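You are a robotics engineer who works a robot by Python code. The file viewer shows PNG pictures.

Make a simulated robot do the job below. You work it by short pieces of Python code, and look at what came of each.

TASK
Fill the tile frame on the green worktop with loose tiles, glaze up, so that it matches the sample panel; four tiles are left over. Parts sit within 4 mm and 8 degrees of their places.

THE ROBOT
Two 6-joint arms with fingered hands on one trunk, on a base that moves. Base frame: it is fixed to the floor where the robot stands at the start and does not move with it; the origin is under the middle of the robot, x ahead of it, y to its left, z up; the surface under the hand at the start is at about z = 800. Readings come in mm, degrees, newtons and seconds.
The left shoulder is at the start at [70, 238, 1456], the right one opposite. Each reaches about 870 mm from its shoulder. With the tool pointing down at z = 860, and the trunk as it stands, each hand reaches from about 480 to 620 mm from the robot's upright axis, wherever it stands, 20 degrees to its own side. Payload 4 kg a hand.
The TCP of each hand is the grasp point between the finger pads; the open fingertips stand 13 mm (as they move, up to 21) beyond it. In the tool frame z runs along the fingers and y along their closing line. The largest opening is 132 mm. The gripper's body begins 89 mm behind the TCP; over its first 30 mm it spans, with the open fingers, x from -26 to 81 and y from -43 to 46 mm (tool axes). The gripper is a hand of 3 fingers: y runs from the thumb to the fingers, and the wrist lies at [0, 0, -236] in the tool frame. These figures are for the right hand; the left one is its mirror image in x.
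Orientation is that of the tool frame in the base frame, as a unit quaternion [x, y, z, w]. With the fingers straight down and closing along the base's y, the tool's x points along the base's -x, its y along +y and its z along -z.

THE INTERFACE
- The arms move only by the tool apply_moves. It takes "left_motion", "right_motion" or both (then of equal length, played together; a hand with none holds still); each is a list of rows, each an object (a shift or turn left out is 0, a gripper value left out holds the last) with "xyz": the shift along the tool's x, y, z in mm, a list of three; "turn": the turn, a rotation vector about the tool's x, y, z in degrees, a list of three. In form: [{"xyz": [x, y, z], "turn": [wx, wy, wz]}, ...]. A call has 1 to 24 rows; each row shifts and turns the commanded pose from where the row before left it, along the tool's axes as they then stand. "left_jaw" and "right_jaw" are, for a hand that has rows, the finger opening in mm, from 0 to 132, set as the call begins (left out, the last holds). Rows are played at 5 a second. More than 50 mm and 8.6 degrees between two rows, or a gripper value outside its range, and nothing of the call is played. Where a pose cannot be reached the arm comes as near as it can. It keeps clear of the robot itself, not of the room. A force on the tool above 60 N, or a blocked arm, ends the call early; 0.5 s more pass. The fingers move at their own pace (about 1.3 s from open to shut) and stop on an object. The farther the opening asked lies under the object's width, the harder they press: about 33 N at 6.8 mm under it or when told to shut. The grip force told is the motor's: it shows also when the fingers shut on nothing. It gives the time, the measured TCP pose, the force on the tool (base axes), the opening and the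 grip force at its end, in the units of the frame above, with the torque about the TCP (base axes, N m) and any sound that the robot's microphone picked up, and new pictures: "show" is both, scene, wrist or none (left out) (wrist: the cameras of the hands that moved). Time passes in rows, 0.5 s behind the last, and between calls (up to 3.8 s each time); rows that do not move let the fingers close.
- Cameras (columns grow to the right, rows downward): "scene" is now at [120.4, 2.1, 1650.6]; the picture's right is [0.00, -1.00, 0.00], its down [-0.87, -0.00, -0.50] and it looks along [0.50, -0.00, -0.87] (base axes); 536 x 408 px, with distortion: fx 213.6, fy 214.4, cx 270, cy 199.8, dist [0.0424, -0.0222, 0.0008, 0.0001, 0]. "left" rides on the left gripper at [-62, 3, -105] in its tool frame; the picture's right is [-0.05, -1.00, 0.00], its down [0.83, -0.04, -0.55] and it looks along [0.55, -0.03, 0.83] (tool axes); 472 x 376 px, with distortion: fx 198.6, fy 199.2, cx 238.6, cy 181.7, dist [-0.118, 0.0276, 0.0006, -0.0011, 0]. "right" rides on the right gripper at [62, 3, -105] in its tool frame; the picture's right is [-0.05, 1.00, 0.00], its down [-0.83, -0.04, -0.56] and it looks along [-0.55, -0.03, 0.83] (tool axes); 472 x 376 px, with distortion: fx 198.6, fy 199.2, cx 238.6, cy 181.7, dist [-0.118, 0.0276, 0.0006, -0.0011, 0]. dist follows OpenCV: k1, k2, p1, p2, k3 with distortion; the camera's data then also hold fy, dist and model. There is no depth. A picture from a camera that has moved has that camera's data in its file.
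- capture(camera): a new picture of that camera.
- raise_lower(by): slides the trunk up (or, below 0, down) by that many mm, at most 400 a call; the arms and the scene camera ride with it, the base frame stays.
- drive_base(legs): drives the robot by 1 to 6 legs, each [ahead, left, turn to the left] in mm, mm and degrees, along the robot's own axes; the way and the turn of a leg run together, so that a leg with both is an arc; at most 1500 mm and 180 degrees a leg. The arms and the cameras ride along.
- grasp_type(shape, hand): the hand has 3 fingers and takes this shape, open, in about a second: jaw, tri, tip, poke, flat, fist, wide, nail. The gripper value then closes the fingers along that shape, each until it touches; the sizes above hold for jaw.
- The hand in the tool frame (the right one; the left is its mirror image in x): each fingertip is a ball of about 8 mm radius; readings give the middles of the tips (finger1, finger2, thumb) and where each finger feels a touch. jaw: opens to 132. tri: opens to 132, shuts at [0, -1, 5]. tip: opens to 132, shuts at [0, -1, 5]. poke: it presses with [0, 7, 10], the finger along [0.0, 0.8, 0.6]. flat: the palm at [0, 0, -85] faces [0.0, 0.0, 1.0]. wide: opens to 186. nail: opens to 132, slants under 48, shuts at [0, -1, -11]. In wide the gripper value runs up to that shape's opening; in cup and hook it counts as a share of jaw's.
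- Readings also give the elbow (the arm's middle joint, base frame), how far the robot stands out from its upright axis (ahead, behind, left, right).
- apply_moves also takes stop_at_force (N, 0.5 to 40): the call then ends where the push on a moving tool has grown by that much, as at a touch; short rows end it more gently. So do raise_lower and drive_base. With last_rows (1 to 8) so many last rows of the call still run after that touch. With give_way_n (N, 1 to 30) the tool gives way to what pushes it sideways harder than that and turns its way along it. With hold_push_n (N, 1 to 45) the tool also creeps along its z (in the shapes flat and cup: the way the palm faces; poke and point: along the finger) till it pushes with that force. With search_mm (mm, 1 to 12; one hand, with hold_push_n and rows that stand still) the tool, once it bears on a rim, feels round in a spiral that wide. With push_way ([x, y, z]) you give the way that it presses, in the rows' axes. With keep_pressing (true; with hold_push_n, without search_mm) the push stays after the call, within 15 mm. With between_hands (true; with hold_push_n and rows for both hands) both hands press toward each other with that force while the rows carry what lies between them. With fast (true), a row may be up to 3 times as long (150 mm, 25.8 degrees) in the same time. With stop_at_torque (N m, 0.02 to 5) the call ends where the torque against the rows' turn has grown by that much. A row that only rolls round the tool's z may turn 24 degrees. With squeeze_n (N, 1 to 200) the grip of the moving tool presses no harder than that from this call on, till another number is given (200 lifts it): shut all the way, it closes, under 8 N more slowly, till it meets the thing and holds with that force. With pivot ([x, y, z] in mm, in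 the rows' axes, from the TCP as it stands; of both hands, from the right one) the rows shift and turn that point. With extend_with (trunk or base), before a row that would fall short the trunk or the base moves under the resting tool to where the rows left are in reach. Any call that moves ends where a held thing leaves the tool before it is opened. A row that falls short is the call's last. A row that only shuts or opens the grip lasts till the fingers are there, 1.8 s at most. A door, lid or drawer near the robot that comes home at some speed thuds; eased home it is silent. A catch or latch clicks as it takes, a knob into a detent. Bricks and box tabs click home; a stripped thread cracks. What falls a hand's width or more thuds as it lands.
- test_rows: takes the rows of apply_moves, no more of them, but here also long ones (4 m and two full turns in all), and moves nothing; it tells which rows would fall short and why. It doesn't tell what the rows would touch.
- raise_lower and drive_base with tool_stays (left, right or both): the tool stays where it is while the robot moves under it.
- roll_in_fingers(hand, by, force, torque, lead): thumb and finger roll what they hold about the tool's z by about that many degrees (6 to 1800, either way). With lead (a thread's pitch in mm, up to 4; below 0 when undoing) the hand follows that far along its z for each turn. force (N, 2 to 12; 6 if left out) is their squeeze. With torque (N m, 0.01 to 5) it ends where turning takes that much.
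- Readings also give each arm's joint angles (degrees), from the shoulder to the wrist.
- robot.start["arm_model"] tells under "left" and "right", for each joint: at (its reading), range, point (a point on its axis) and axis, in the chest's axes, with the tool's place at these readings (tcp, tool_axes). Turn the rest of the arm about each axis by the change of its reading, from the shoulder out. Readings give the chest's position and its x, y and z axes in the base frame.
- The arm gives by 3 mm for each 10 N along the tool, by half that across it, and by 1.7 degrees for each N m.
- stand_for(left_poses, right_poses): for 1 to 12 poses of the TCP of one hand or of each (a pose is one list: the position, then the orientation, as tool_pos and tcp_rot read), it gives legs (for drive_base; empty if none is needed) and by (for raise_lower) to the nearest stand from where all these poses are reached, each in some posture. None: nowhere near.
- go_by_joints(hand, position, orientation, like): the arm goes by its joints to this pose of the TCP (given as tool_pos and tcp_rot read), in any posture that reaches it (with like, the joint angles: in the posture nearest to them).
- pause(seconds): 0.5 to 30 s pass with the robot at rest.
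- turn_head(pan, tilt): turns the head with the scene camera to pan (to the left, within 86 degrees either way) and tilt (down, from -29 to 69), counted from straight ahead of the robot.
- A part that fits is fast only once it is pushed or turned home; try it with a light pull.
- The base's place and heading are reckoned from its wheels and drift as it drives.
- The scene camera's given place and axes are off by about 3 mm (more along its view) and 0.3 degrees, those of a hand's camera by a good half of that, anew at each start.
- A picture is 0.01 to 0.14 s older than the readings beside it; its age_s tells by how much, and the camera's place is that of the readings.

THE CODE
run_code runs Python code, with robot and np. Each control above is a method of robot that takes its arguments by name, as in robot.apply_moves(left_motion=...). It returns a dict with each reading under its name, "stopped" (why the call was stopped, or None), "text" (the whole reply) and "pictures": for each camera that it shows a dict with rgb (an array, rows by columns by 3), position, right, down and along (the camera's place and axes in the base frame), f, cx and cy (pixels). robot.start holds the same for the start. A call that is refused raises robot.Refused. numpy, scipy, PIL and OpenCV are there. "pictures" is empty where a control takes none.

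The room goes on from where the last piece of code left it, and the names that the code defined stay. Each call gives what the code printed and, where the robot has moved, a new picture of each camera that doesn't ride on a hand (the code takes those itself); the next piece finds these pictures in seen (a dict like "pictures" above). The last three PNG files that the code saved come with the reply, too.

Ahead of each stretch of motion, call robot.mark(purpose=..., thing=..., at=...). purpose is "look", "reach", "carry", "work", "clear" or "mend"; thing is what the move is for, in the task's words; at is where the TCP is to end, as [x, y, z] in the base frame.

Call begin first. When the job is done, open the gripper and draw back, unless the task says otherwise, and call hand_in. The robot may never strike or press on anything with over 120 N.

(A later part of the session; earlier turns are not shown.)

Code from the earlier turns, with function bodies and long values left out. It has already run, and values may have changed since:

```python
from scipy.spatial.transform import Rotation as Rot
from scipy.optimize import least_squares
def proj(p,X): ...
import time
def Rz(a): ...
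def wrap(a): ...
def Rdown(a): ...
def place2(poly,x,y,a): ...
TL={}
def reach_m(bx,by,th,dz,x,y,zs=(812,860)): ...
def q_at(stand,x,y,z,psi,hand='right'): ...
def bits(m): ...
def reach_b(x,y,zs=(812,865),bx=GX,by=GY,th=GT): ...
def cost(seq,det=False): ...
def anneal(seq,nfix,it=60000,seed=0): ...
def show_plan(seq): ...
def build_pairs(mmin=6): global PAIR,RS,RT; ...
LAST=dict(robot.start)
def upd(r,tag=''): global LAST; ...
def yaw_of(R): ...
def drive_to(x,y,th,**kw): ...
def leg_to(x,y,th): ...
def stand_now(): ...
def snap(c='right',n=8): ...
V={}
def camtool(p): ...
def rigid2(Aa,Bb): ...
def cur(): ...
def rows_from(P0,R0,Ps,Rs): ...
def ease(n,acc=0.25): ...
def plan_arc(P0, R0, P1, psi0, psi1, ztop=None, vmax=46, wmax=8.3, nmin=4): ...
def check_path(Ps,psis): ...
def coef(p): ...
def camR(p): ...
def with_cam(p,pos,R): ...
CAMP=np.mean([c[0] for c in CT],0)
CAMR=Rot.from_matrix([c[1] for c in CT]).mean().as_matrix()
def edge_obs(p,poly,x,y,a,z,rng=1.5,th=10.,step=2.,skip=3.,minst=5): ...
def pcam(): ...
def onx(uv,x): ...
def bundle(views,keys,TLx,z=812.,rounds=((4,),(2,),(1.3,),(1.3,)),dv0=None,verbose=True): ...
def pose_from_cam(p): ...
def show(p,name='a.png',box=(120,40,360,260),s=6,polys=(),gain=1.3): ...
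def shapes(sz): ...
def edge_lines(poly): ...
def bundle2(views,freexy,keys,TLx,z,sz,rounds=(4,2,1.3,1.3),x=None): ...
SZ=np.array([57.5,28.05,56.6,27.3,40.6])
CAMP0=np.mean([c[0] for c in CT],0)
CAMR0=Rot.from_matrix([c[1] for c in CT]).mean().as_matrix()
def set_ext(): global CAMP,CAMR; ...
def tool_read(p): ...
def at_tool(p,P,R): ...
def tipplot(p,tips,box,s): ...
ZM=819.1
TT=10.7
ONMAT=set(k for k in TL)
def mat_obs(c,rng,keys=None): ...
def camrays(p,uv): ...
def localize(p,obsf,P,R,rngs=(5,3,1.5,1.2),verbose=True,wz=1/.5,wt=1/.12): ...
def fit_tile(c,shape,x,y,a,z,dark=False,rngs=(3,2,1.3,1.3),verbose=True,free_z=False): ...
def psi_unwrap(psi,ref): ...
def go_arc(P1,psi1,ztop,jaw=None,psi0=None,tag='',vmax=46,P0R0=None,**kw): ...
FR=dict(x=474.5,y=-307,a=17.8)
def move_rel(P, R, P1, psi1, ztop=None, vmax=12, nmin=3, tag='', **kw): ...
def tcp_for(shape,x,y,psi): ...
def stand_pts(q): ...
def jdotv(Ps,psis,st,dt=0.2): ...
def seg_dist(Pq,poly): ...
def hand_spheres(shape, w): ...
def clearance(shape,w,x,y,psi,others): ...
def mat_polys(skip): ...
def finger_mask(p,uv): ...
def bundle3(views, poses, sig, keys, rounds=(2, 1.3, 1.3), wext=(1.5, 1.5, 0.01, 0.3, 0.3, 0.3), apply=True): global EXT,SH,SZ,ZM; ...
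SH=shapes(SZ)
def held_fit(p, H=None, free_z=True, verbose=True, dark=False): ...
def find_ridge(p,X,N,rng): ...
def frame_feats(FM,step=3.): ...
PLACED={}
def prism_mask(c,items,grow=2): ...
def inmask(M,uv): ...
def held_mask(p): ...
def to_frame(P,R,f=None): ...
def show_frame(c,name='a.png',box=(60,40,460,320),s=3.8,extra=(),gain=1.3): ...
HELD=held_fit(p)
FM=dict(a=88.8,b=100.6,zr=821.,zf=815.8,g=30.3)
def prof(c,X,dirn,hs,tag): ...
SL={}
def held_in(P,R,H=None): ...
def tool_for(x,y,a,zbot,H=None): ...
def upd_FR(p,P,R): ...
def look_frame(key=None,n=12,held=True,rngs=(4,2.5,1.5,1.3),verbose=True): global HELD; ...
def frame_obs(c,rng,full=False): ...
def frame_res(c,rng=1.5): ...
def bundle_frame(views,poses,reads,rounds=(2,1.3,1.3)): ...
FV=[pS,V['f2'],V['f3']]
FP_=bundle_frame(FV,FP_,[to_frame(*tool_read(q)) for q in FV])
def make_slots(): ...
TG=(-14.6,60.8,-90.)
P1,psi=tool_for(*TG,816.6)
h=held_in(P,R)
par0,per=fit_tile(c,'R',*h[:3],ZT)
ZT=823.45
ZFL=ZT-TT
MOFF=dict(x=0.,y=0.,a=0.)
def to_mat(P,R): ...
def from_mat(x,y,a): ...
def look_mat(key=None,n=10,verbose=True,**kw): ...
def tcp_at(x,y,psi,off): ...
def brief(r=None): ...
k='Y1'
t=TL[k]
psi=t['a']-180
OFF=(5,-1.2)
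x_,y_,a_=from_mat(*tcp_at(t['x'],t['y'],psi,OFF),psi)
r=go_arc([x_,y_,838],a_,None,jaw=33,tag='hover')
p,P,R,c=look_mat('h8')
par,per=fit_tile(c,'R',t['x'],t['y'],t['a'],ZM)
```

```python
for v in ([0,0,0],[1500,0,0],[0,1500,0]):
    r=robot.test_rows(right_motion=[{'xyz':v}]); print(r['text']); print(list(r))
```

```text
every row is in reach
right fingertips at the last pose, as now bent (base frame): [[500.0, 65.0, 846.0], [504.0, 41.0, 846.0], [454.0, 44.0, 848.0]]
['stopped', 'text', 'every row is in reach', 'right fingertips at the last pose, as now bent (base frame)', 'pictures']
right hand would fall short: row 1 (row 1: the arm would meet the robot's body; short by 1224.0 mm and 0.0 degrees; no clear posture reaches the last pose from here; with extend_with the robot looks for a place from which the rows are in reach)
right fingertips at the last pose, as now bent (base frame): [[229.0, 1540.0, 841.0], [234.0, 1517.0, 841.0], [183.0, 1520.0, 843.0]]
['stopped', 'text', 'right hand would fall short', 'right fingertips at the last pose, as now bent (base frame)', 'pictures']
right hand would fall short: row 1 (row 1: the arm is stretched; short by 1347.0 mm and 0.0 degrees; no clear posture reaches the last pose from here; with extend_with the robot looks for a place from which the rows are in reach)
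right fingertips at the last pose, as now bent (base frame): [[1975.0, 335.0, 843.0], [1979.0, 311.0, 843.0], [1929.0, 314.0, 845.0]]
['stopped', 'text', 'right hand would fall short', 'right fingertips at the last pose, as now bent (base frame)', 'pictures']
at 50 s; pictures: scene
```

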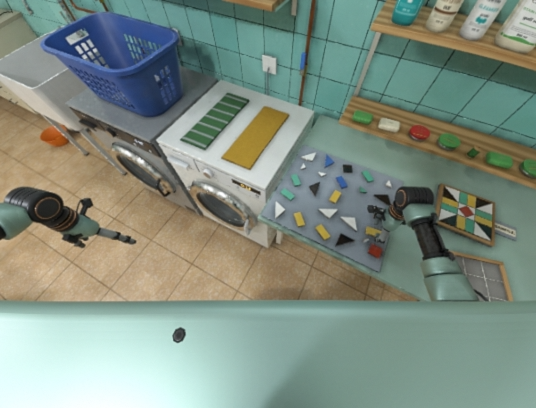

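```python
KEYT='right fingertips at the last pose, as now bent (base frame)'
def cmd_pose():
    T=[np.array(robot.test_rows(right_motion=[{'xyz':v}])[KEYT],float) for v in ([1900.3,0,0],[-1900.3,0,0],[0,1900.3,0],[0,-1900.3,0])]
    ex=(T[0]-T[1]).mean(0); ey=(T[2]-T[3]).mean(0); ex/=np.linalg.norm(ex); ey/=np.linalg.norm(ey)
    u,_,vt=np.linalg.svd(np.stack([ex,ey,np.cross(ex,ey)],1)); R=u@vt
    return np.mean(T,(0,1))-R@np.mean(LAST['right_fingertips'],0),R
ERR=[]
def move_rel(P,R,P1,psi1,vmax=12,nmin=3,tag='',early=False,pre=(),post=(),**kw):
    # P,R: where the tool is by the picture; P1,psi1: where it should be in the same axes
    Pc,Rc=cmd_pose(); ac=yaw_of(Rc); Pr,Rr=tool_read(snap(n=1)); off=wrap(yaw_of(Rr)-yaw_of(R))
    d=Rz(np.radians(off))@(np.array(P1,float)-P); da=wrap(psi1-yaw_of(R))
    Ps,Rs,_=plan_arc(Pc,Rc,Pc+d,ac,ac+da,None,vmax=vmax,nmin=nmin)
    if early:   # finish the sideways part and the turn before the last third of the way down
        f=np.clip((Ps[:,2]-Pc[2])/d[2]/0.6,0,1); Ps[:,:2]=Pc[:2]+f[:,None]*d[:2]
        E=Rot.from_matrix(Rc@Rdown(ac).T).as_rotvec(); Rs=[Rot.from_rotvec(E*(1-a)).as_matrix()@Rdown(ac+da*a) for a in f]
    r=upd(robot.apply_moves(right_motion=list(pre)+rows_from(Pc,Rc,Ps,Rs)+list(post),**kw),tag); brief(); ERR.append(dict(tag=tag,P=P,P1=np.array(P1),psi1=psi1,a0=yaw_of(R))); return r
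def log_err(P,R):
    e=ERR[-1]; e['got']=P.copy(); e['a1']=yaw_of(R); print('  move',(e['P1']-e['P']).round(2),'error',(P-e['P1']).round(2),round(wrap(yaw_of(R)-e['psi1']),2))
def go_arc(P1,psi1,ztop,jaw=None,tag='',vmax=46,pre=(),**kw):
    P0,R0=cmd_pose(); a0=yaw_of(R0); Pa=P0+R0@np.sum([r['xyz'] for r in pre],0) if pre else P0
    q1=q_at(stand_now(),*P1,psi1); assert q1 is not None,'out of reach'
    best=None
    for d in (wrap(psi1-a0),wrap(psi1-a0)+360,wrap(psi1-a0)-360):
        Ps,Rs,psis=plan_arc(Pa,R0,np.array(P1,float),a0,a0+d,ztop,vmax=vmax); c=check_path(np.vstack([Pa,Ps]),np.r_[a0,psis])
        if c is not None and c[1]<60 and (best is None or len(Ps)<len(best[0])): best=(Ps,Rs,c,d)
    assert best is not None,'no path'
    Ps,Rs,c,d=best; print('rows',len(Ps)+len(pre),'turn',round(d),'margins',c[0]); assert c[0].min()>0.5
    rows=list(pre)+rows_from(Pa,R0,Ps,Rs); n=len(rows); parts=[rows] if n<=24 else [rows[:n//2],rows[n//2:]]
    for i,rw in enumerate(parts):
        tx=robot.test_rows(right_motion=rw)['text']; assert 'every row is in reach' in tx,tx
        a=dict(right_motion=rw,**kw)
        if jaw is not None and i==0: a['right_jaw']=float(jaw)
        r=upd(robot.apply_moves(**a),tag); brief()
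        if r['stopped']: break
    return r
Z0={'xyz':[0,0,0]}
psi=par[2]-180; P1=np.r_[tcp_at(par[0],par[1],psi,OFF),804.6]
r=move_rel(P,R,P1,psi,vmax=9,tag='down',early=True)
p,P,R,c=look_mat('h9'); log_err(P,R)
show(c,box=(100,90,380,260),s=5.5,polys=[(place2(SH[TL[k_]['s']],TL[k_]['x'],TL[k_]['y'],TL[k_]['a']),ZM,'cyan') for k_ in ('Y1','RD','B2')])
```

```text
Traceback (most recent call last):
  File "code58", line 39, in <module>
    r=move_rel(P,R,P1,psi,vmax=9,tag='down',early=True)
  File "code58", line 11, in move_rel
    Pc,Rc=cmd_pose(); ac=yaw_of(Rc); Pr,Rr=tool_read(snap(n=1)); off=wrap(yaw_of(Rr)-yaw_of(R))
          ~~~~~~~~^^
  File "code58", line 4, in cmd_pose
    T=[np.array(robot.test_rows(right_motion=[{'xyz':v}])[KEYT],float) for v in ([1900.3,0,0],[-1900.3,0,0],[0,1900.3,0],[0,-1900.3,0])]
                ~~~~~~~~~~~~~~~^^^^^^^^^^^^^^^^^^^^^^^^^^
Refused: 1900.3 is not a number from -1500 to 1500
at 50 s; pictures: none, as the robot has not moved
```

```python
def cmd_pose():
    T=[np.array(robot.test_rows(right_motion=[{'xyz':v}]*2)[KEYT],float) for v in ([950.3,0,0],[-950.3,0,0],[0,950.3,0],[0,-950.3,0])]
    ex=(T[0]-T[1]).mean(0); ey=(T[2]-T[3]).mean(0); ex/=np.linalg.norm(ex); ey/=np.linalg.norm(ey)
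    u,_,vt=np.linalg.svd(np.stack([ex,ey,np.cross(ex,ey)],1)); R=u@vt
    return np.mean(T,(0,1))-R@np.mean(LAST['right_fingertips'],0),R
t0=time.time(); Pc,Rc=cmd_pose(); print(Pc.round(2),yaw_of(Rc),np.degrees(Rc[:2,2]),time.time()-t0)
r=move_rel(P,R,P1,psi,vmax=9,tag='down',early=True)
p,P,R,c=look_mat('h9'); log_err(P,R)
show(c,box=(100,90,380,260),s=5.5,polys=[(place2(SH[TL[k_]['s']],TL[k_]['x'],TL[k_]['y'],TL[k_]['a']),ZM,'cyan') for k_ in ('Y1','RD','B2')])
```

```text
[477.77  48.45 835.86] -79.62833138169827 [-0.05731751 -0.18927258] 4.095150470733643
t=51.2 pos=[479.5, 49.6, 805.2] yaw=-79.3 F=[0.2, 0.4, -0.1] w=32.2 gf=0.0 touch=[[11.9, 19.3, -1.7], [-11.1, 19.7, -2.2], None] q=[4, 23, 0, 78, 23, -82, 16] 
loc {'n': 142, 'mad': 0.11591317614486563, 'inl': 0.9154929577464789, 'd': array([-0.03, -0.54,  0.11,  0.05, -0.08,  0.16])}
tool [478.29  49.59 805.46] -79.42 [0.12 0.13]
  move [  0.11  -0.47 -30.24] error [ 0.11 -0.18  0.86] 0.29
at 51 s; pictures: scene, a.png
```

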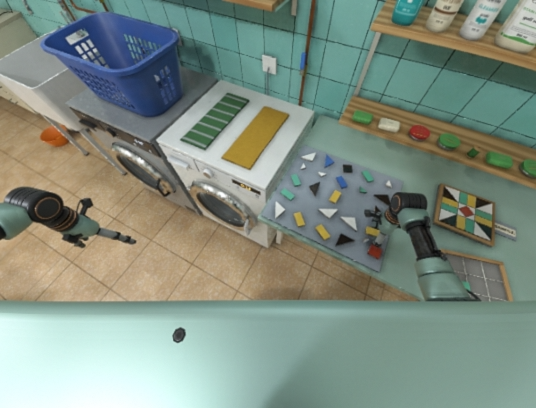

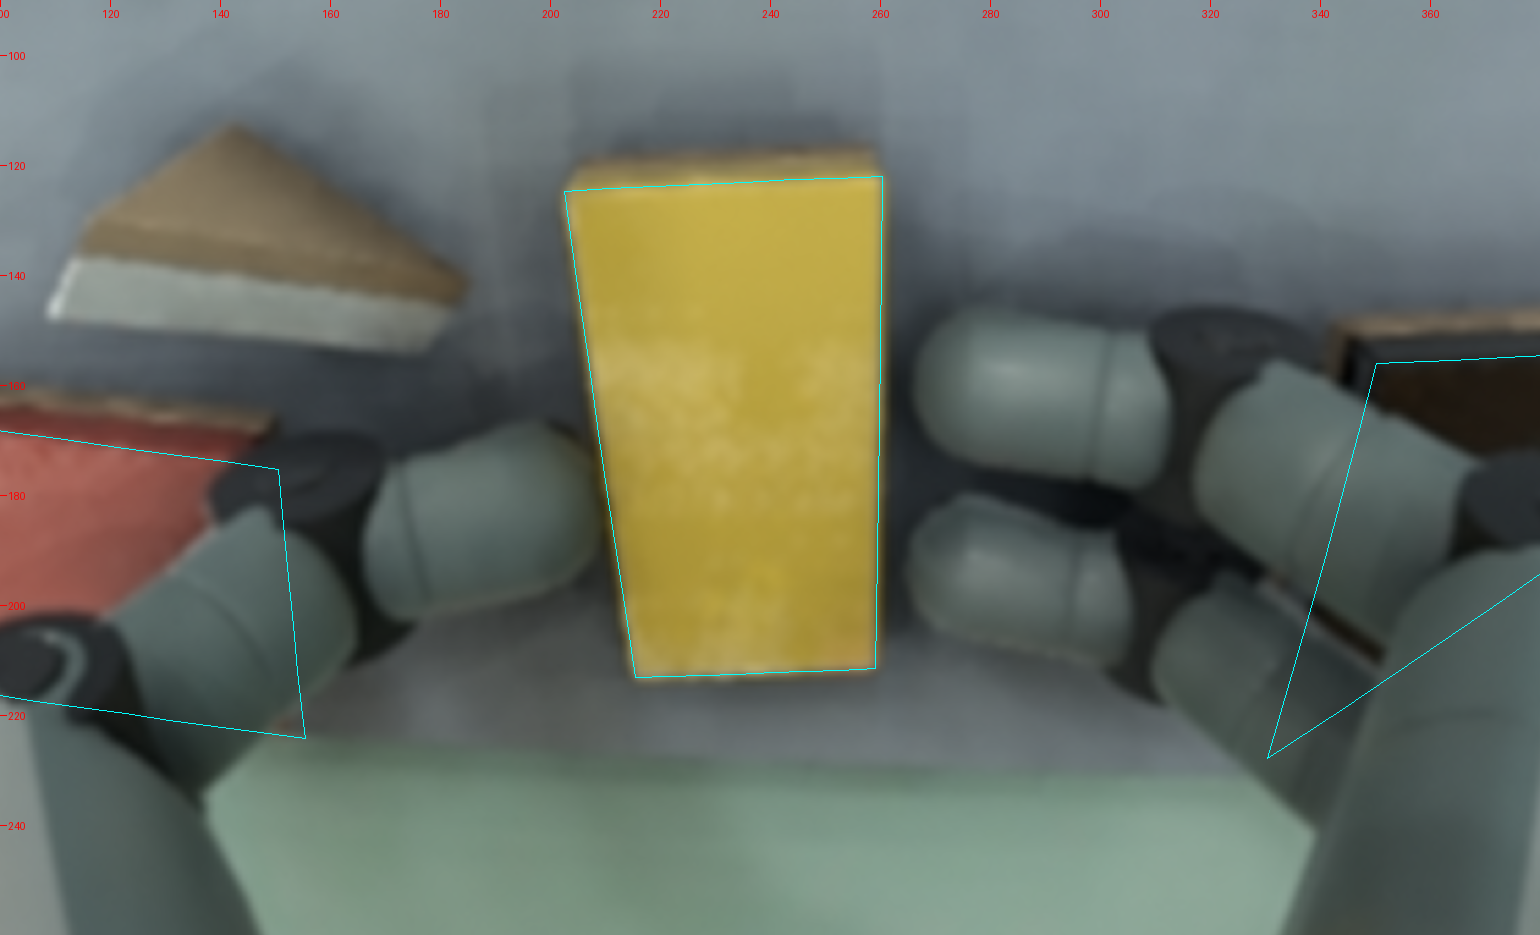

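```python
def grip(k,dz=0.0,sq=5,rows=3):
    global HELD
    t=TL[k]
    r=upd(robot.apply_moves(right_motion=[{'xyz':[0,0,float(dz)]}]+[Z0]*(rows-1),right_jaw=0,squeeze_n=sq),'close'); brief()
    ONMAT.discard(k)
    p,P,R,c=look_mat(k+'g',n=12,verbose=False); dark=k[0]=='B'
    par,per=fit_tile(c,t['s'],t['x'],t['y'],t['a'],ZM,dark=dark,rngs=(5,3,2,1.3)); v=R.T@(np.r_[par[:2],ZM]-P); n={'R':180,'Q':90}.get(t['s'],360)
    HELD=dict(k=k,s=t['s'],x=v[0],y=v[1],z=v[2],a=(par[2]-yaw_of(R)+n/2)%n-n/2); print('HELD',{a:(round(float(b),2) if a in 'xyza' else b) for a,b in HELD.items()})
    return p,P,R,c,par
def from_frame(x,y,a):
    q=place2(np.array([[x,y]]),FR['x'],FR['y'],FR['a'])[0]; return q[0],q[1],a+FR['a']
LIFT=[{'xyz':[0,0,-z]} for z in (3,8,9)]
def carry(j,flip,zbot=833,vmax=26,name='tile'):
    s=SL[j]; Pt,psi=tool_for(s['x'],s['y'],s['a']+flip,zbot); x,y,a=from_frame(Pt[0],Pt[1],psi)
    robot.mark(purpose='carry',thing=name,at=[float(x),float(y),816.])
    return go_arc([x,y,Pt[2]],a,Pt[2]+3,tag='carry',vmax=vmax,pre=LIFT)
p,P,R,c,par=grip('Y1',0.8)
assert LAST['right_gripper_force']>3 and HELD['z']<-13
r=carry('Y@2',0,name='yellow strip tile')
p,P,R,c=look_frame('f6'); frame_res(c); h=held_in(P,R); print(SL['Y@2'])
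show_frame(c,extra=[(place2(SH['R'],*h[:3]),h[3],'yellow')])
```

```text
t=52.4 pos=[479.8, 47.4, 805.8] yaw=-79.3 F=[-0.3, -0.2, 0.2] w=25.1 gf=4.9 touch=[[11.7, 13.2, -10.6], [-11.5, 13.1, -10.7], [0.3, -14.8, -11.7]] q=[4, 23, 0, 77, 23, -82, 16] 
tool [478.05  48.86 804.8 ] -79.54 [0.08 0.06]
tile [476.34  53.79 100.4  818.88] [(37, -0.08), (24, 0.09), (22, -0.21), (24, 0.17)] mad 0.17
HELD {'k': 'Y1', 's': 'R', 'x': 5.17, 'y': -0.77, 'z': -14.09, 'a': -0.06}
rows 19 turn -82 margins [23. 47. 99. 57. 75. 30. 96.]
t=57.0 pos=[409.3, -308.8, 829.9] yaw=-161.9 F=[-0.2, -0.1, -0.1] w=24.6 gf=5.0 touch=[[12.3, 12.6, -10.7], [-12.1, 13.2, -11.1], [-0.3, -15.0, -11.7]] q=[-44, 69, 0, 69, 91, -42, 74] 
held [  4.84  -0.98 -13.65  -0.17] [(23, -0.29), (24, 0.09), (32, -0.11), (23, 0.29)]
loc {'n': 195, 'mad': 0.12092241146167546, 'inl': 0.8461538461538461, 'd': array([ 1.7 ,  0.7 ,  1.33, -0.06,  0.01,  0.05])}
tool [-65.05  13.78 830.44] -179.96 [0.13 0.12] tile [ -60.25   14.74 -180.13  844.11]
O(-1, 0):7/-0.10 O(0, 1):37/-0.06 O(0, -1):32/0.10 W(0, 1):31/0.28 W(0, -1):23/-0.15 r(-1, 0):33/-0.00 r(0, 1):11/-0.10 r(0, -1):21/-0.00
{'s': 'R', 'x': np.float64(-60.80570099493335), 'y': np.float64(14.747756017167728), 'a': -180}
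at 57 s; pictures: scene, a.png
```

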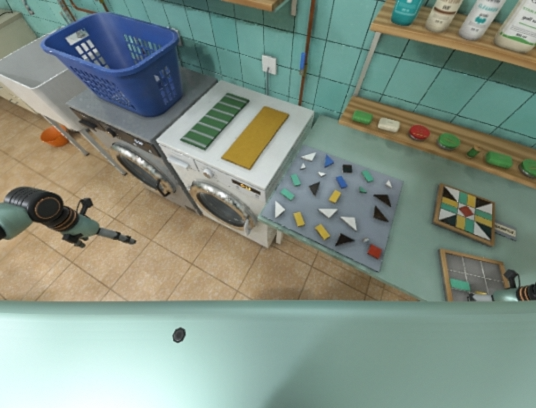

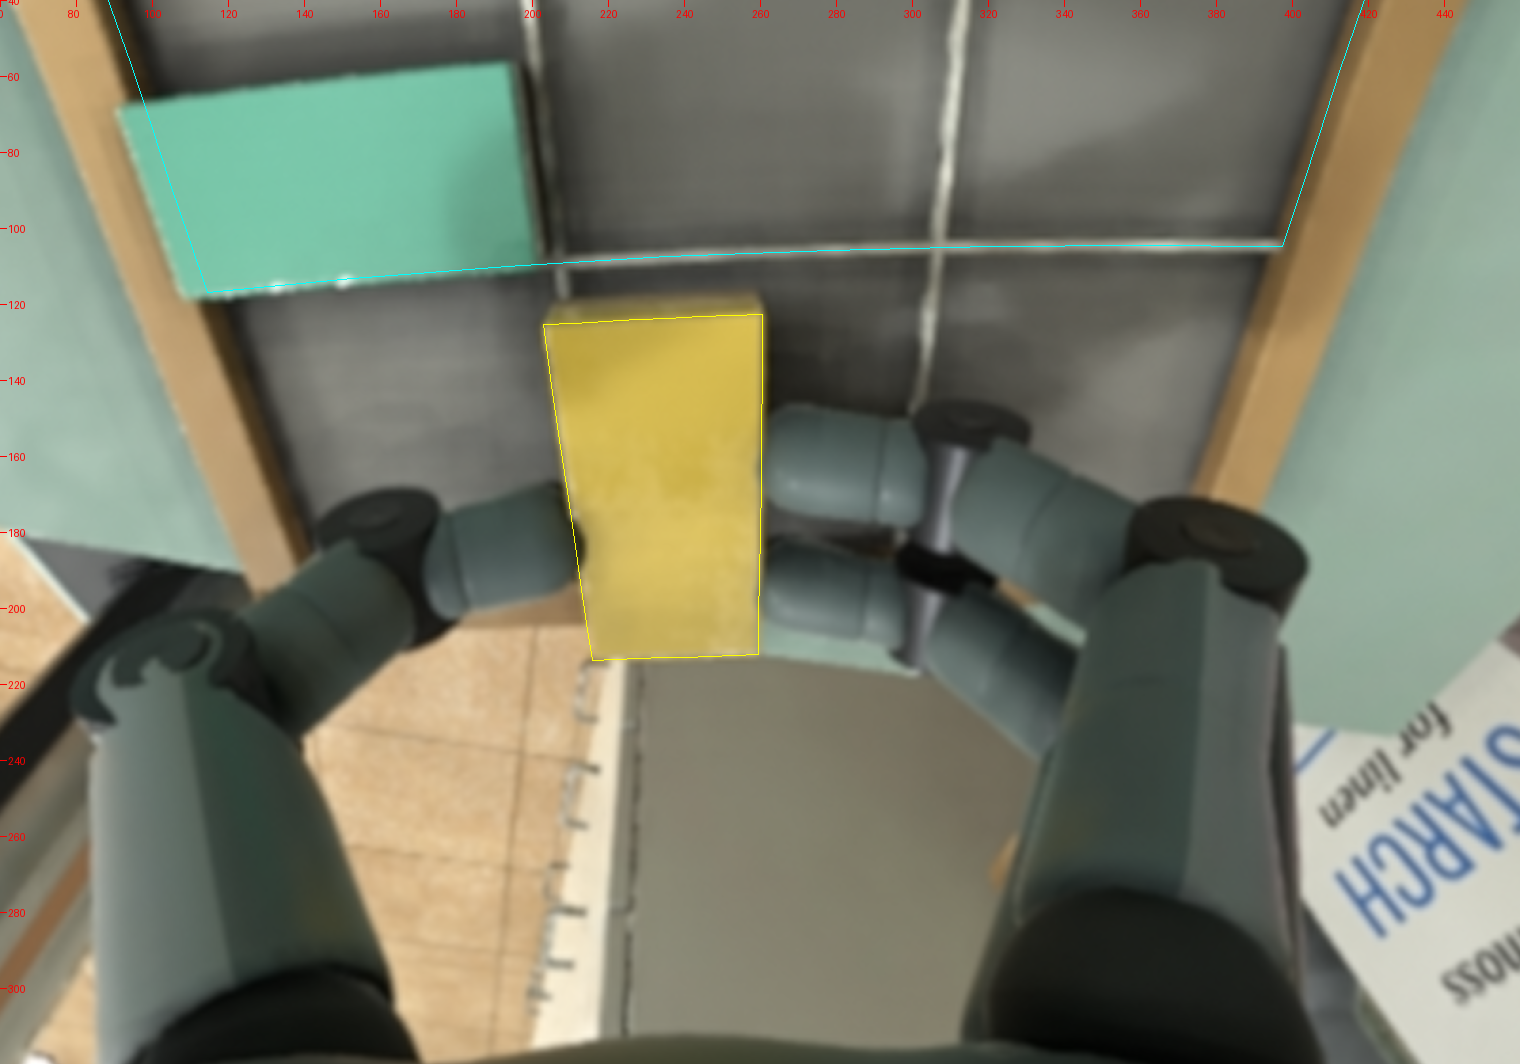

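```python
PARTNER={}
def tile_edges_in_frame(c,j,t,pm,rng,z=None):
    o=edge_obs(c,SH[t['s']],t['x'],t['y'],t['a'],z or ZT,rng=rng,th=TT,step=3.)
    m=~inmask(held_mask(c),o['uv'])
    if j[0]=='B': m&=o['side']<0.4
    Xo=place2(o['pts']+2.0*o['ns'],t['x'],t['y'],t['a'])     # skip edges with a neighbour in the same cell
    for j2,t2 in pm.items():
        if j2!=j and len(Xo): m&=seg_dist(Xo,place2(SH[t2['s']],t2['x'],t2['y'],t2['a']))>0.45
    # skip silhouettes that have a bright rib right behind them
    X=place2(o['pts'],t['x'],t['y'],t['a']); cp=c['position']; Xr=X+(X-cp[:2])*((z or ZT)-FM['zf'])/(cp[2]-(z or ZT)); N=place2(o['ns'],0,0,t['a'])
    for ax in (0,1):
        m&=~((abs(N[:,ax])>.9)&(o['side']<0.4)&(abs(abs(Xr[:,ax])-FM['g'])<2.2))
    return {a:b[m] for a,b in o.items()}
def all_obs(c,rng):
    L=[frame_obs(c,rng)]; pm=c.get('placed',PLACED)
    for j,t in pm.items():
        if t.get('bad'): continue
        o=tile_edges_in_frame(c,j,t,pm,rng)
        if len(o['k']): L.append((o['uv'],np.c_[place2(o['pts'],t['x'],t['y'],t['a']),np.full(len(o['k']),ZT)],place2(o['ns'],0,0,t['a']),o['k']))
    return [np.concatenate(a) for a in zip(*L)]
def bundle_frame(views,poses,rounds=(1.6,1.3),verbose=True,fix=False):
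    global ZT,ZFL
    reads=[tool_read(q) for q in views]; nv=len(views); ks=['a','b','zr','zf','g','rho','e']; js=[j for j in PLACED if not PLACED[j].get('bad')]; i1=6*nv; i2=i1+8
    x=np.r_[np.zeros(i1),[FM[k] for k in ks],ZT,np.ravel([[PLACED[j][a] for a in 'xya'] for j in js])]; xs=x.copy()
    def tp(i,x): d=x[6*i:6*i+6]; return poses[i][0]+d[:3],Rot.from_rotvec(d[3:],degrees=True).as_matrix()@poses[i][1]
    for p in views: finger_mask(p,np.zeros((1,2)))
    zax=[to_frame(*r)[1][:2,2] for r in reads]
    for rng in rounds:
        O=[]
        for i,p in enumerate(views):
            c=at_tool(p,*tp(i,x)); uv,X,N,k,K,sil,vis=frame_obs(c,rng,full=True); T=[]
            pm={j:PLACED[j] for j in p['placed'] if j in PLACED and p['placed'][j].get('ver',0)==PLACED[j].get('ver',0)}
            for j in pm:
                if j not in js: continue
                o=tile_edges_in_frame(c,j,PLACED[j],p['placed'],rng)
                if len(o['k']): T.append((camrays(p,o['uv']),o['pts'],o['ns'],o['k'],np.full(len(o['k']),js.index(j))))
            O.append((camrays(p,uv),N,k,K,sil,vis,[np.concatenate(a) for a in zip(*T)]))
        rob=lambda r:np.sign(r)*np.sqrt(np.log1p((r/.25)**2))*0.6
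        def res(x,split=False):
            a,b,zr,zf,g,rho,e,zt=x[i1:i2]; Tt=x[i2:].reshape(-1,3); out=[]; pr=[]; ot=[]
            for i,(dr,N,k,K,sil,vis,T) in enumerate(O):
                P,R=tp(i,x); pos=P+R@CAMP; RR=(R@CAMR).T; D=dr@RR; z=np.where(K<3,zr,zf); E=pos[:2]+D[:,:2]*((z-pos[2])/D[:,2])[:,None]
                out.append(rob(((E*N).sum(1)-np.array([b,-a,-a,g])[K]+sil*rho+vis*e*.5)*k)*np.where(K==2,.5,1))
                if T:
                    D=T[0]@RR; E=pos[:2]+D[:,:2]*((zt-pos[2])/D[:,2])[:,None]-Tt[T[4],:2]; an=np.radians(Tt[T[4],2]); c_,s_=np.cos(an),np.sin(an)
                    r=((np.stack([c_*E[:,0]+s_*E[:,1],-s_*E[:,0]+c_*E[:,1]],1)-T[1])*T[2]).sum(1)*T[3]; ot.append(r if split else rob(r))
                else: ot.append(np.zeros(0))
                pr.append(np.r_[(P[2]-reads[i][0][2])/.45,np.degrees(R[:2,2]-zax[i])/.08])
            return (ot,pr) if split else np.concatenate(out+ot+pr+[[(rho)/.7,(b-a-12)/.3],(x-xs)[i2:]*.3,(x-xs)[i1:i2]*(1e3 if fix else .1)])
        x=least_squares(res,x,max_nfev=10).x
        for k,v in zip(ks,x[i1:]): FM[k]=v
        ZT=x[i2-1]; ZFL=ZT-TT
        for n,j in enumerate(js): PLACED[j].update(x=x[i2+3*n],y=x[i2+3*n+1],a=x[i2+3*n+2])
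    ot,pr=res(x,True); print({k:round(float(v),2) for k,v in FM.items()},'ZT',round(ZT,2)); make_slots()
    if verbose:
        for i in range(nv): print(i,(pr[i]*[.45,.08,.08]).round(2),len(ot[i]),np.median(abs(ot[i])).round(2) if len(ot[i]) else '',end=' '); frame_res(at_tool(views[i],*tp(i,x)))
    print({j:tuple(np.round([PLACED[j]['x']-SL[j]['x'],PLACED[j]['y']-SL[j]['y'],wrap((PLACED[j]['a']-SL[j]['a'])*(n:={'R':2,'Q':4}.get(SL[j]['s'],1)))/n],1).tolist()) for j in js})
    return [tp(i,x) for i in range(nv)]
for k_ in ('f4','f5','f6'):
    q=V[k_]; FV.append(q); FP_.append(localize(q,frame_obs,*to_frame(*tool_read(q)),rngs=(4,2.5,1.5,1.3),verbose=False)[:2])
FP_=bundle_frame(FV,FP_,rounds=(1.6,1.3,1.3)); P,R=FP_[-1]; print(np.round(held_in(P,R),2),SL['Y@2'])
```

```text
{'a': 90.97, 'b': 102.56, 'zr': 818.24, 'zf': 814.79, 'g': 30.47, 'rho': -0.67, 'e': 0.2} ZT 822.78
0 [ 0.19 -0.02 -0.  ] 0  O(1, 0):63/-0.32 O(0, 1):33/0.16 O(0, -1):60/-0.00 r(1, 0):51/0.14 r(-1, 0):33/-0.13 r(0, 1):34/0.00 r(0, -1):40/-0.00
1 [-0.41 -0.01  0.  ] 0  O(1, 0):21/0.08 O(-1, 0):47/0.07 I(0, -1):57/0.00 W(1, 0):23/-0.10 W(-1, 0):14/0.16 W(0, 1):46/0.44 r(1, 0):28/-0.00 r(-1, 0):26/-0.00 r(0, -1):37/-0.00
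2 [-0.11 -0.04  0.02] 0  O(1, 0):17/0.08 O(-1, 0):18/-0.08 I(0, -1):47/-0.00 W(1, 0):42/-0.12 W(-1, 0):10/0.04 r(1, 0):32/-0.09 r(-1, 0):29/-0.00 r(0, 1):7/0.00 r(0, -1):42/-0.00
3 [-0.19 -0.06 -0.04] 0  O(1, 0):18/0.08 O(-1, 0):17/-0.08 I(0, -1):46/-0.00 W(1, 0):36/-0.11 W(-1, 0):11/-0.08 r(1, 0):31/-0.09 r(-1, 0):31/0.00 r(0, 1):7/-0.10 r(0, -1):41/-0.00
4 [-0.52 -0.03 -0.02] 34 0.1 O(1, 0):16/-0.00 O(-1, 0):47/-0.00 I(0, -1):47/-0.00 W(1, 0):19/-0.10 W(-1, 0):11/-0.09 W(0, 1):49/0.44 r(1, 0):33/-0.00 r(-1, 0):33/0.09 r(0, 1):3/-0.00 r(0, -1):44/0.08
5 [ 1.04 -0.02 -0.02] 34 0.11 O(-1, 0):7/-0.10 O(0, 1):37/-0.00 O(0, -1):32/-0.00 W(0, 1):31/0.37 W(0, -1):24/-0.16 r(-1, 0):34/-0.00 r(0, 1):11/-0.10 r(0, -1):22/-0.00
{'G@1': (-0.5, 0.6, -0.1)}
[ -60.21   14.77 -180.15  843.83] {'s': 'R', 'x': np.float64(-61.10694290320885), 'y': np.float64(14.852377873214326), 'a': -180}
at 57 s; pictures: none, as the robot has not moved
```

```python
FPRIOR=True
import inspect
def make_slots():
    u0=FM['g']+0.97; u1=FM['a']-0.05; ci=FM['g']-0.97; m=(u0+u1)/2; L=SZ[2]; l=SZ[3]
    for k in range(4):
        for nm,s,(x,y,a) in [('W','T',(u1-.75-L/3,u0+.75+L/3,-135)),('B','T',(u0+.75+L/3,u1-.75-L/3,45)),('G','R',(m,ci-.85-SZ[1]/2,0)),('Y','R',(m,-(ci-.85-SZ[1]/2),0)),('s','t',(ci-.75-l/3,ci-.75-l/3,-45))]:
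            q=place2(np.array([[x,y]]),0,0,90*k)[0]; SL[f'{nm}@{k}']=dict(s=s,x=q[0],y=q[1],a=wrap(a+90*k))
# rescale the fitted frame model about the usual camera height so that its size is a=90.6, g=30.4
f=90.6/FM['a']; zc=925
for k_ in ('a','b','g'): FM[k_]*=f
for k_ in ('zr','zf'): FM[k_]=zc-(zc-FM[k_])*f
ZT=zc-(zc-ZT)*f; PLACED['G@1']['x']*=f; PLACED['G@1']['y']*=f
FP_=bundle_frame(FV[1:],FP_[1:],fix=True); FV=FV[1:]; P,R=FP_[-1]; print(np.round(held_in(P,R),2),SL['Y@2'])
def look_frame(key=None,n=12,held=True,rngs=(4,2.5,1.5,1.3),verbose=True,keep=True):
    global HELD
    p=snap(n=n); p['placed']={k:dict(v) for k,v in PLACED.items()}
    if held: HELD=held_fit(p,dark=HELD['k'][0]=='B',free_z=HELD['k'][0]!='B'); p['held']=HELD
    P,R=to_frame(*tool_read(p)); P,R,info=localize(p,all_obs,P,R,rngs=rngs,verbose=verbose); upd_FR(p,P,R)
    print('tool',P.round(2),round(yaw_of(R),2),np.degrees(R[:2,2]).round(2),'tile',np.round(held_in(P,R),2) if held else '')
    if key: V[key]=p
    if keep: FV.append(p); FP_.append((P,R))
    return p,P,R,at_tool(p,P,R)
s=SL['Y@2']; TG=(s['x'],s['y']-.15,-180.)
P1,psi=tool_for(*TG,FM['zr']+1.6)
r=move_rel(P,R,P1,psi,vmax=6,tag='align',early=True)
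p,P,R,c=look_frame('f7'); log_err(P,R); frame_res(c); print(TG)
```

```text
{'a': 90.6, 'b': 102.14, 'zr': 818.67, 'zf': 815.24, 'g': 30.35, 'rho': -0.67, 'e': 0.2} ZT 823.19
0 [-0.46 -0.01  0.  ] 0  O(1, 0):21/0.08 O(-1, 0):47/0.07 I(0, -1):57/-0.00 W(1, 0):23/-0.10 W(-1, 0):14/0.16 W(0, 1):46/0.44 r(1, 0):28/-0.00 r(-1, 0):26/0.00 r(0, -1):37/-0.00
1 [-0.11 -0.03  0.02] 0  O(1, 0):17/0.07 O(-1, 0):18/-0.08 I(0, -1):47/-0.00 W(1, 0):42/-0.12 W(-1, 0):10/0.04 r(1, 0):32/-0.09 r(-1, 0):29/-0.00 r(0, 1):7/0.00 r(0, -1):42/-0.00
2 [-0.18 -0.05 -0.04] 0  O(1, 0):18/0.08 O(-1, 0):17/-0.08 I(0, -1):46/-0.00 W(1, 0):36/-0.11 W(-1, 0):11/-0.08 r(1, 0):31/-0.09 r(-1, 0):31/0.00 r(0, 1):7/-0.10 r(0, -1):41/-0.00
3 [-0.58 -0.03 -0.02] 34 0.09 O(1, 0):16/-0.00 O(-1, 0):47/-0.00 I(0, -1):46/-0.00 W(1, 0):19/-0.10 W(-1, 0):11/-0.09 W(0, 1):51/0.44 r(1, 0):33/-0.00 r(-1, 0):33/0.09 r(0, 1):3/0.00 r(0, -1):44/0.15
4 [ 1.   -0.02 -0.02] 34 0.2 O(-1, 0):7/-0.10 O(0, 1):37/0.00 O(0, -1):32/0.00 W(0, 1):31/0.37 W(0, -1):23/-0.16 r(-1, 0):34/-0.00 r(0, 1):11/-0.10 r(0, -1):22/0.00
{'G@1': (-0.8, 0.5, -0.1)}
[ -60.2    14.73 -180.15  843.78] {'s': 'R', 'x': np.float64(-60.93464698953106), 'y': np.float64(14.528271800168149), 'a': -180}
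t=58.2 pos=[408.9, -308.0, 815.4] yaw=-161.9 F=[0.0, -0.2, -0.9] w=24.6 gf=5.0 touch=[[11.6, 12.7, -11.1], [-12.1, 13.4, -10.2], [0.5, -15.4, -12.9]] q=[-39, 64, 0, 66, 86, -44, 72] 
held [  4.91  -0.85 -13.83  -0.15] [(22, -0.43), (24, 0.09), (36, -0.09), (24, 0.09)]
loc {'n': 232, 'mad': 0.11921125909711022, 'inl': 0.75, 'd': array([-0.46, -0.22,  0.19,  0.01,  0.01,  0.01])}
tool [-65.76  14.16 815.83] -179.92 [0.16 0.13] tile [ -60.89   14.99 -180.08  829.67]
  move [ -0.76  -0.41 -12.8 ] error [ 0.01  0.78 -1.49] -0.09
O(-1, 0):15/-0.10 O(0, 1):34/-0.00 O(0, -1):27/0.17 W(1, 0):6/-0.54 W(0, 1):28/0.30 W(0, -1):22/-0.18 r(-1, 0):34/-0.00 r(0, 1):14/-0.15 r(0, -1):19/-0.00
(np.float64(-60.93464698953106), np.float64(14.378271800168148), -180.0)
at 58 s; pictures: scene
```

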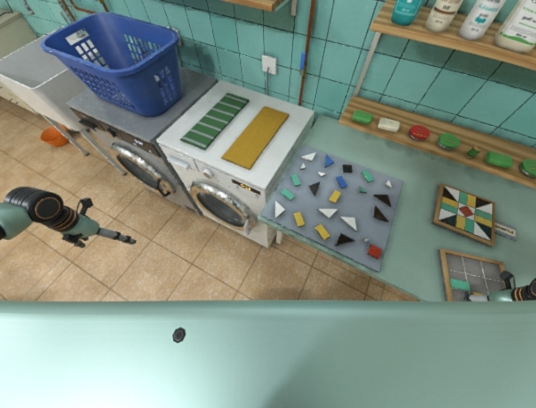

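```python
def release(j,w,h,name='tile',up=(3,7,8,4),still=2):
    Pr,_=cur(); robot.mark(purpose='clear',thing=name,at=[float(Pr[0]),float(Pr[1]),float(Pr[2]+sum(up))])
    r=upd(robot.apply_moves(right_motion=[Z0]*still+[{'xyz':[0,0,-z]} for z in up],right_jaw=w),'release'); brief()
    PLACED[j]=dict(s=HELD['s'],x=h[0],y=h[1],a=h[2],k=HELD['k'],bad=True)
    return check_tile(j)
def check_tile(j,box=None):
    p,P,R,c=look_frame(j+'r',held=False,verbose=False); t=PLACED[j]; dark=j[0]=='B'
    parz,_=fit_tile(c,t['s'],t['x'],t['y'],t['a'],ZT,free_z=True,dark=dark); par,per=fit_tile(c,t['s'],t['x'],t['y'],t['a'],ZT,dark=dark)
    t.update(x=par[0],y=par[1],a=par[2],bad=False); p['placed'][j]=dict(t); s=SL[j]; n={'R':2,'Q':4}.get(t['s'],1)
    print('off slot',np.round([par[0]-s['x'],par[1]-s['y'],wrap((par[2]-s['a'])*n)/n],2),'free z',round(parz[3]-ZT,2))
    u=proj(c,np.array([par[0],par[1],ZT])); box=box or (int(u[0]-115),max(0,int(u[1]-85)),int(u[0]+115),max(0,int(u[1]-85))+170)
    show_frame(c,box=box,s=6.5,extra=[(place2(SH[q['s']],q['x'],q['y'],q['a']),ZT,'yellow') for q in PLACED.values()])
    return p,P,R,c
P1,psi=tool_for(*TG,FM['zf']+1.0); P1[:2]=P[:2]+0.7*(P1-P)[:2]
r=move_rel(P,R,P1,psi,vmax=2,nmin=2,tag='lower',stop_at_force=3)
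p,P,R,c=look_frame('f8'); log_err(P,R); h=held_in(P,R); print(np.round(h,2),np.round(TG,2))
if abs(h[0]-TG[0])<.5 and -1<h[1]-TG[1]<.75 and not r['stopped']: p,P,R,c=release('Y@2',36,h,'yellow strip tile')
```

```text
t=58.9 pos=[409.9, -307.9, 814.6] yaw=-161.9 F=[0.2, -0.8, -1.3] w=24.6 gf=5.0 touch=[[11.9, 13.5, -11.0], [-11.1, 13.1, -10.8], [0.3, -14.9, -11.6]] q=[-38, 64, 0, 65, 86, -45, 72] 
held [  4.93  -0.84 -13.86  -0.16] [(22, -0.5), (24, 0.09), (36, -0.1), (24, 0.1)]
loc {'n': 236, 'mad': 0.1937406872494987, 'inl': 0.7330508474576272, 'd': array([-0.12,  0.1 , -0.51,  0.01,  0.04, -0.02])}
tool [-65.1   13.89 814.14] -179.96 [0.11 0.17] tile [ -60.2    14.69 -180.12  828.01]
  move [-0.06 -0.46 -2.72] error [0.71 0.18 1.03] -0.11
[ -60.2    14.69 -180.12  828.01] [ -60.93   14.38 -180.  ]
at 59 s; pictures: scene
```

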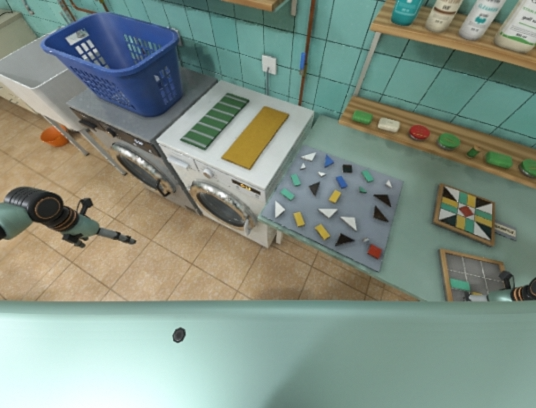

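```python
keysave=set(ONMAT); ONMAT|={'G2','Y1'}
for k_ in ('h4','h5','g1','g2','g3','d0','n0','n1'):
    q=V[k_]; Pq,Rq,info=localize(q,mat_obs,*tool_read(q),verbose=False,wz=.3,wt=2); print(k_,Pq.round(2),round(yaw_of(Rq),2),np.degrees(Rq[:2,2]).round(2),'read',q['tp'],(q['position']-camR(q)@CAMR0.T@CAMP0).round(1))
ONMAT=keysave
q=snap(n=12); q['held']=HELD; q['placed']=dict(PLACED)
for k_,q in (('f6',V['f6']),('f7',V['f7']),('f8',V['f8']),('now',q)):
    Pq,Rq,info=localize(q,all_obs,*to_frame(*tool_read(q)),rngs=(4,2.5,1.5,1.3),verbose=False,wz=.3,wt=6); print(k_,Pq.round(2),round(yaw_of(Rq),2),np.degrees(Rq[:2,2]).round(2),'read',q['tp'],(q['position']-camR(q)@CAMR0.T@CAMP0).round(1))
print(cmd_pose()[0])
h=held_in(P,R); show_frame(c,box=(140,70,340,230),s=7.5,extra=[(place2(SH['R'],*h[:3]),h[3],'yellow'),(place2(SH['R'],*h[:3]),h[3]-TT,'magenta')])
```

```text
h4 [463.05 334.08 822.95] -20.43 [-0.01 -0.3 ] read [461.8 334.6 822.7] [462.  333.8 822.5]
h5 [463.04 334.37 822.51] -20.44 [-0.02 -0.36] read [461.8 334.9 822.3] [462.  334.1 822.1]
g1 [462.99 333.84 822.47] -20.43 [-0.02 -0.43] read [461.7 334.2 822.6] [461.9 333.7 822. ]
g2 [463.65 334.1  827.91] -20.45 [ 0.04 -0.27] read [463.4 334.4 827.5] [462.7 333.9 826.7]
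g3 [463.51 334.06 827.59] -20.43 [-0.   -0.29] read [463.3 334.4 827.1] [462.6 334.  826.3]
d0 [456.6   40.02 863.44] 18.21 [ 0.06 -0.28] read [457.3  40.  863.3] [456.5  41.3 863.9]
n0 [456.32  40.97 863.43] 18.09 [ 0.11 -0.16] read [456.8  39.7 863.2] [456.3  40.1 863.5]
n1 [456.23  40.67 863.11] 18.09 [ 0.11 -0.16] read [456.8  39.6 862.9] [456.3  40.  863.2]
f6 [-64.91  13.8  830.2 ] 179.96 [0.05 0.14] read [ 409.3 -308.8  829.9] [ 408.7 -308.5  828.3]
f7 [-65.76  14.16 815.83] -179.92 [0.15 0.14] read [ 408.9 -308.   815.4] [ 408.3 -308.4  815.9]
f8 [-65.11  13.88 814.14] -179.96 [0.1  0.17] read [ 409.9 -307.9  814.6] [ 409.  -308.7  814.7]
now [-65.1   13.88 814.13] -179.96 [0.11 0.18] read [ 409.9 -307.9  814.6] [ 409.  -308.7  814.7]
[ 409.32062474 -307.91733361  813.86666667]
at 59 s; pictures: scene, a.png
```

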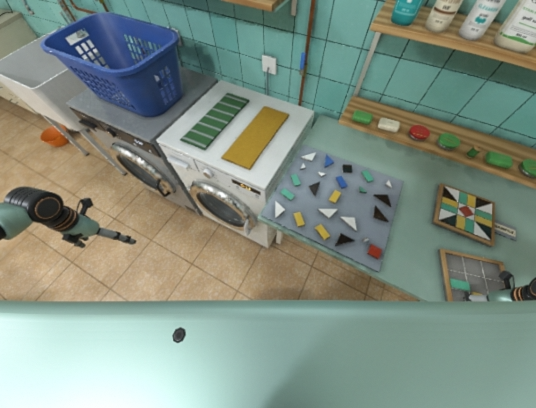

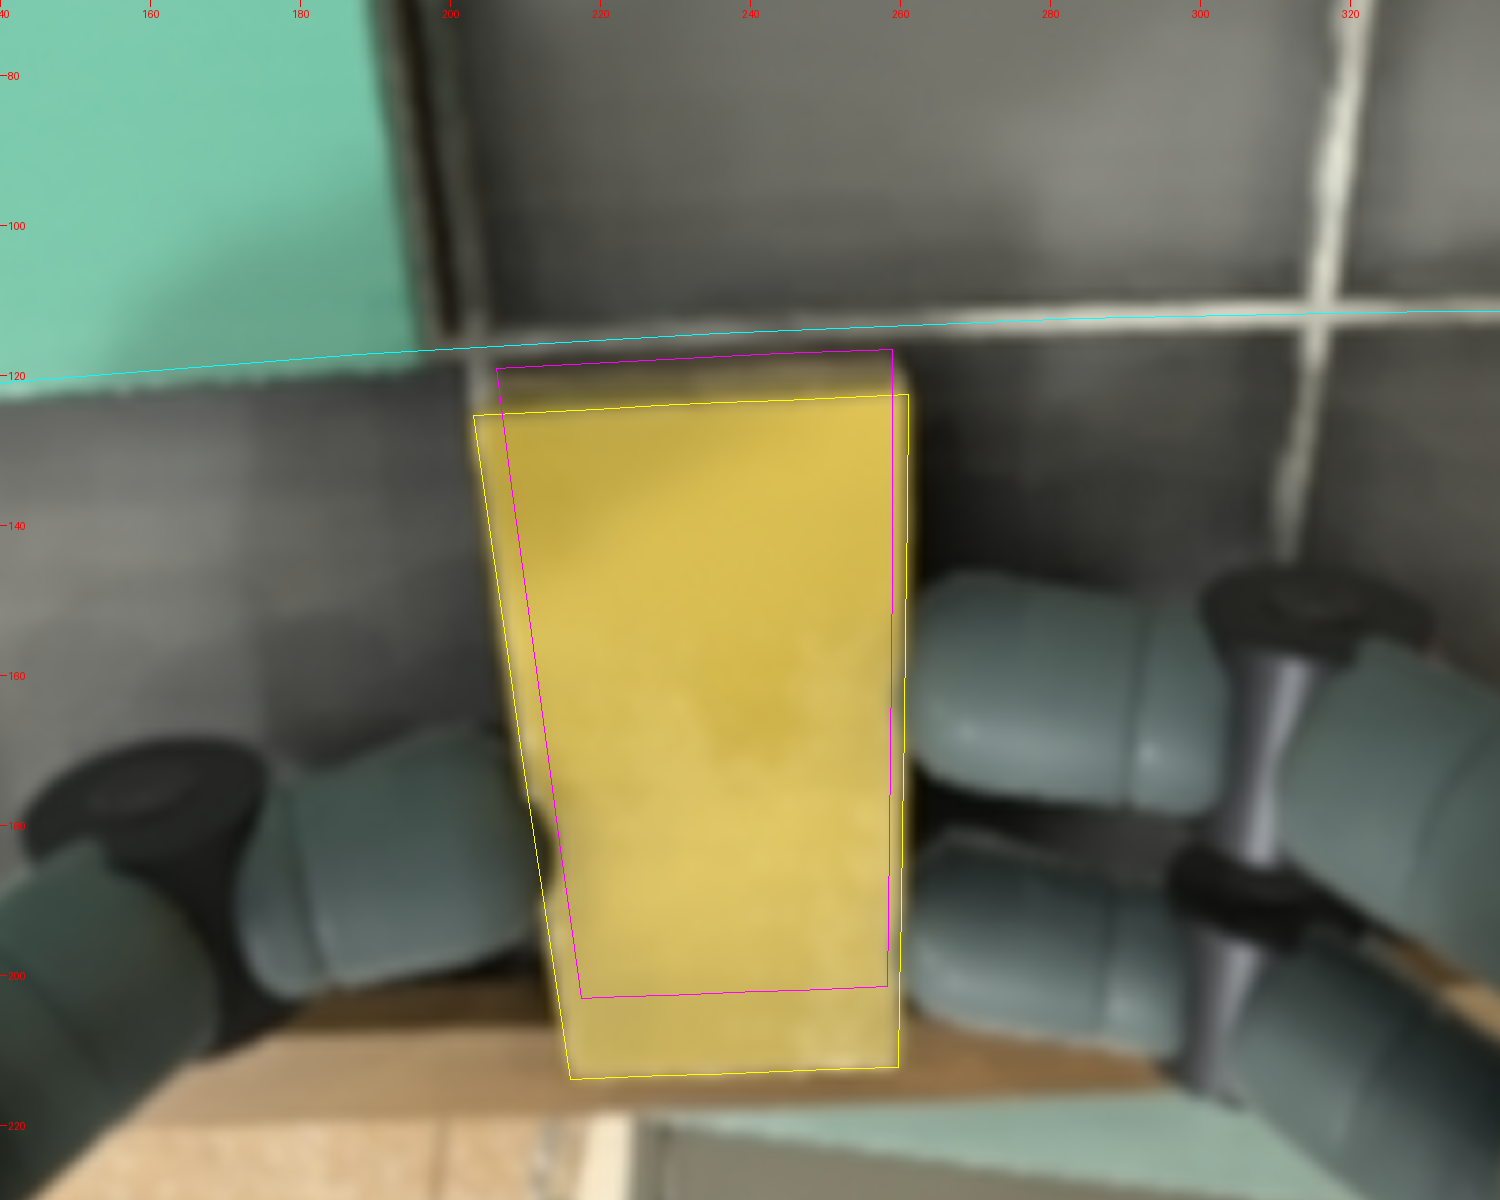

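```python
r=move_rel(P,R,P+[-.5,-.1,-.8],yaw_of(R),vmax=2,nmin=2,tag='lower',post=[Z0]*2)
p,P,R,c=look_frame('f9'); log_err(P,R); h=held_in(P,R); print(np.round(h,2),np.round(TG,2))
if abs(h[0]-TG[0])<.55 and -1<h[1]-TG[1]<.75 and not r['stopped']: p,P,R,c=release('Y@2',36,h,'yellow strip tile')
```

```text
t=59.8 pos=[409.0, -308.6, 812.6] yaw=-161.9 F=[0.6, 0.1, -0.6] w=24.6 gf=4.8 touch=[[11.5, 12.7, -11.0], [-12.0, 13.2, -11.0], [-0.5, -14.9, -11.8]] q=[-38, 64, 0, 65, 85, -45, 72] 
held [  4.9   -0.87 -13.8   -0.11] [(22, -0.39), (24, 0.09), (36, -0.1), (24, 0.12)]
loc {'n': 237, 'mad': 0.1036719836436983, 'inl': 0.7172995780590717, 'd': array([ 0.34,  0.49,  0.17, -0.05, -0.01,  0.  ])}
tool [-65.7   14.8  812.63] -179.96 [0.16 0.12] tile [ -60.84   15.65 -180.07  826.45]
  move [-0.5 -0.1 -0.8] error [-0.09  1.01 -0.71] -0.0
[ -60.84   15.65 -180.07  826.45] [ -60.93   14.38 -180.  ]
at 60 s; pictures: scene
```

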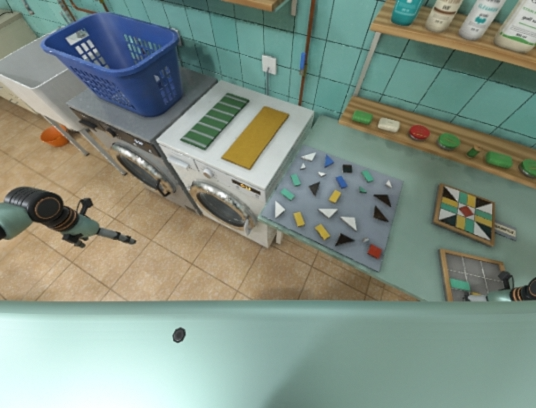

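```python
def quick(tag=''):
    q=snap(n=6); q['held']=HELD; q['placed']=dict(PLACED)
    Pq,Rq,info=localize(q,all_obs,*to_frame(*tool_read(q)),rngs=(3,1.5,1.3),verbose=False,wz=.3,wt=6); print(tag,LAST['clock'],Pq.round(2),round(yaw_of(Rq),2),np.degrees(Rq[:2,2]).round(2),'read',q['tp'],LAST['right_joint angles'],LAST['chest position'],LAST['robot x, y, heading'])
    return Pq,Rq
quick('now')
for i in range(4):
    upd(robot.pause(seconds=0.5)); quick(i)
```

```text
now 59.8 [-65.69  14.81 812.64] -179.96 [0.16 0.11] read [ 409.  -308.6  812.6] [-38.0, 63.5, 0.0, 65.3, 85.1, -45.0, 71.6] [-94.7, 164.6, 1405.3] [-95.0, 159.8, 31.9]
0 60.3 [-65.81  14.77 812.61] -179.95 [0.14 0.14] read [ 408.9 -308.6  812.6] [-38.0, 63.5, 0.0, 65.3, 85.1, -45.0, 71.6] [-94.7, 164.6, 1405.3] [-95.0, 159.8, 31.9]
1 60.8 [-65.74  14.77 812.63] -179.95 [0.15 0.13] read [ 409.  -308.6  812.6] [-38.0, 63.5, 0.0, 65.3, 85.1, -45.0, 71.6] [-94.7, 164.6, 1405.3] [-95.0, 159.8, 31.9]
2 61.3 [-65.71  14.78 812.64] -179.95 [0.16 0.11] read [ 409.  -308.6  812.6] [-38.0, 63.5, 0.0, 65.3, 85.1, -45.0, 71.6] [-94.7, 164.6, 1405.3] [-95.0, 159.8, 31.9]
3 61.9 [-65.73  14.77 812.63] -179.95 [0.13 0.14] read [ 409.  -308.6  812.6] [-38.0, 63.5, 0.0, 65.3, 85.1, -45.0, 71.6] [-94.7, 164.6, 1405.3] [-95.0, 159.8, 31.9]
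at 62 s; pictures: scene
```

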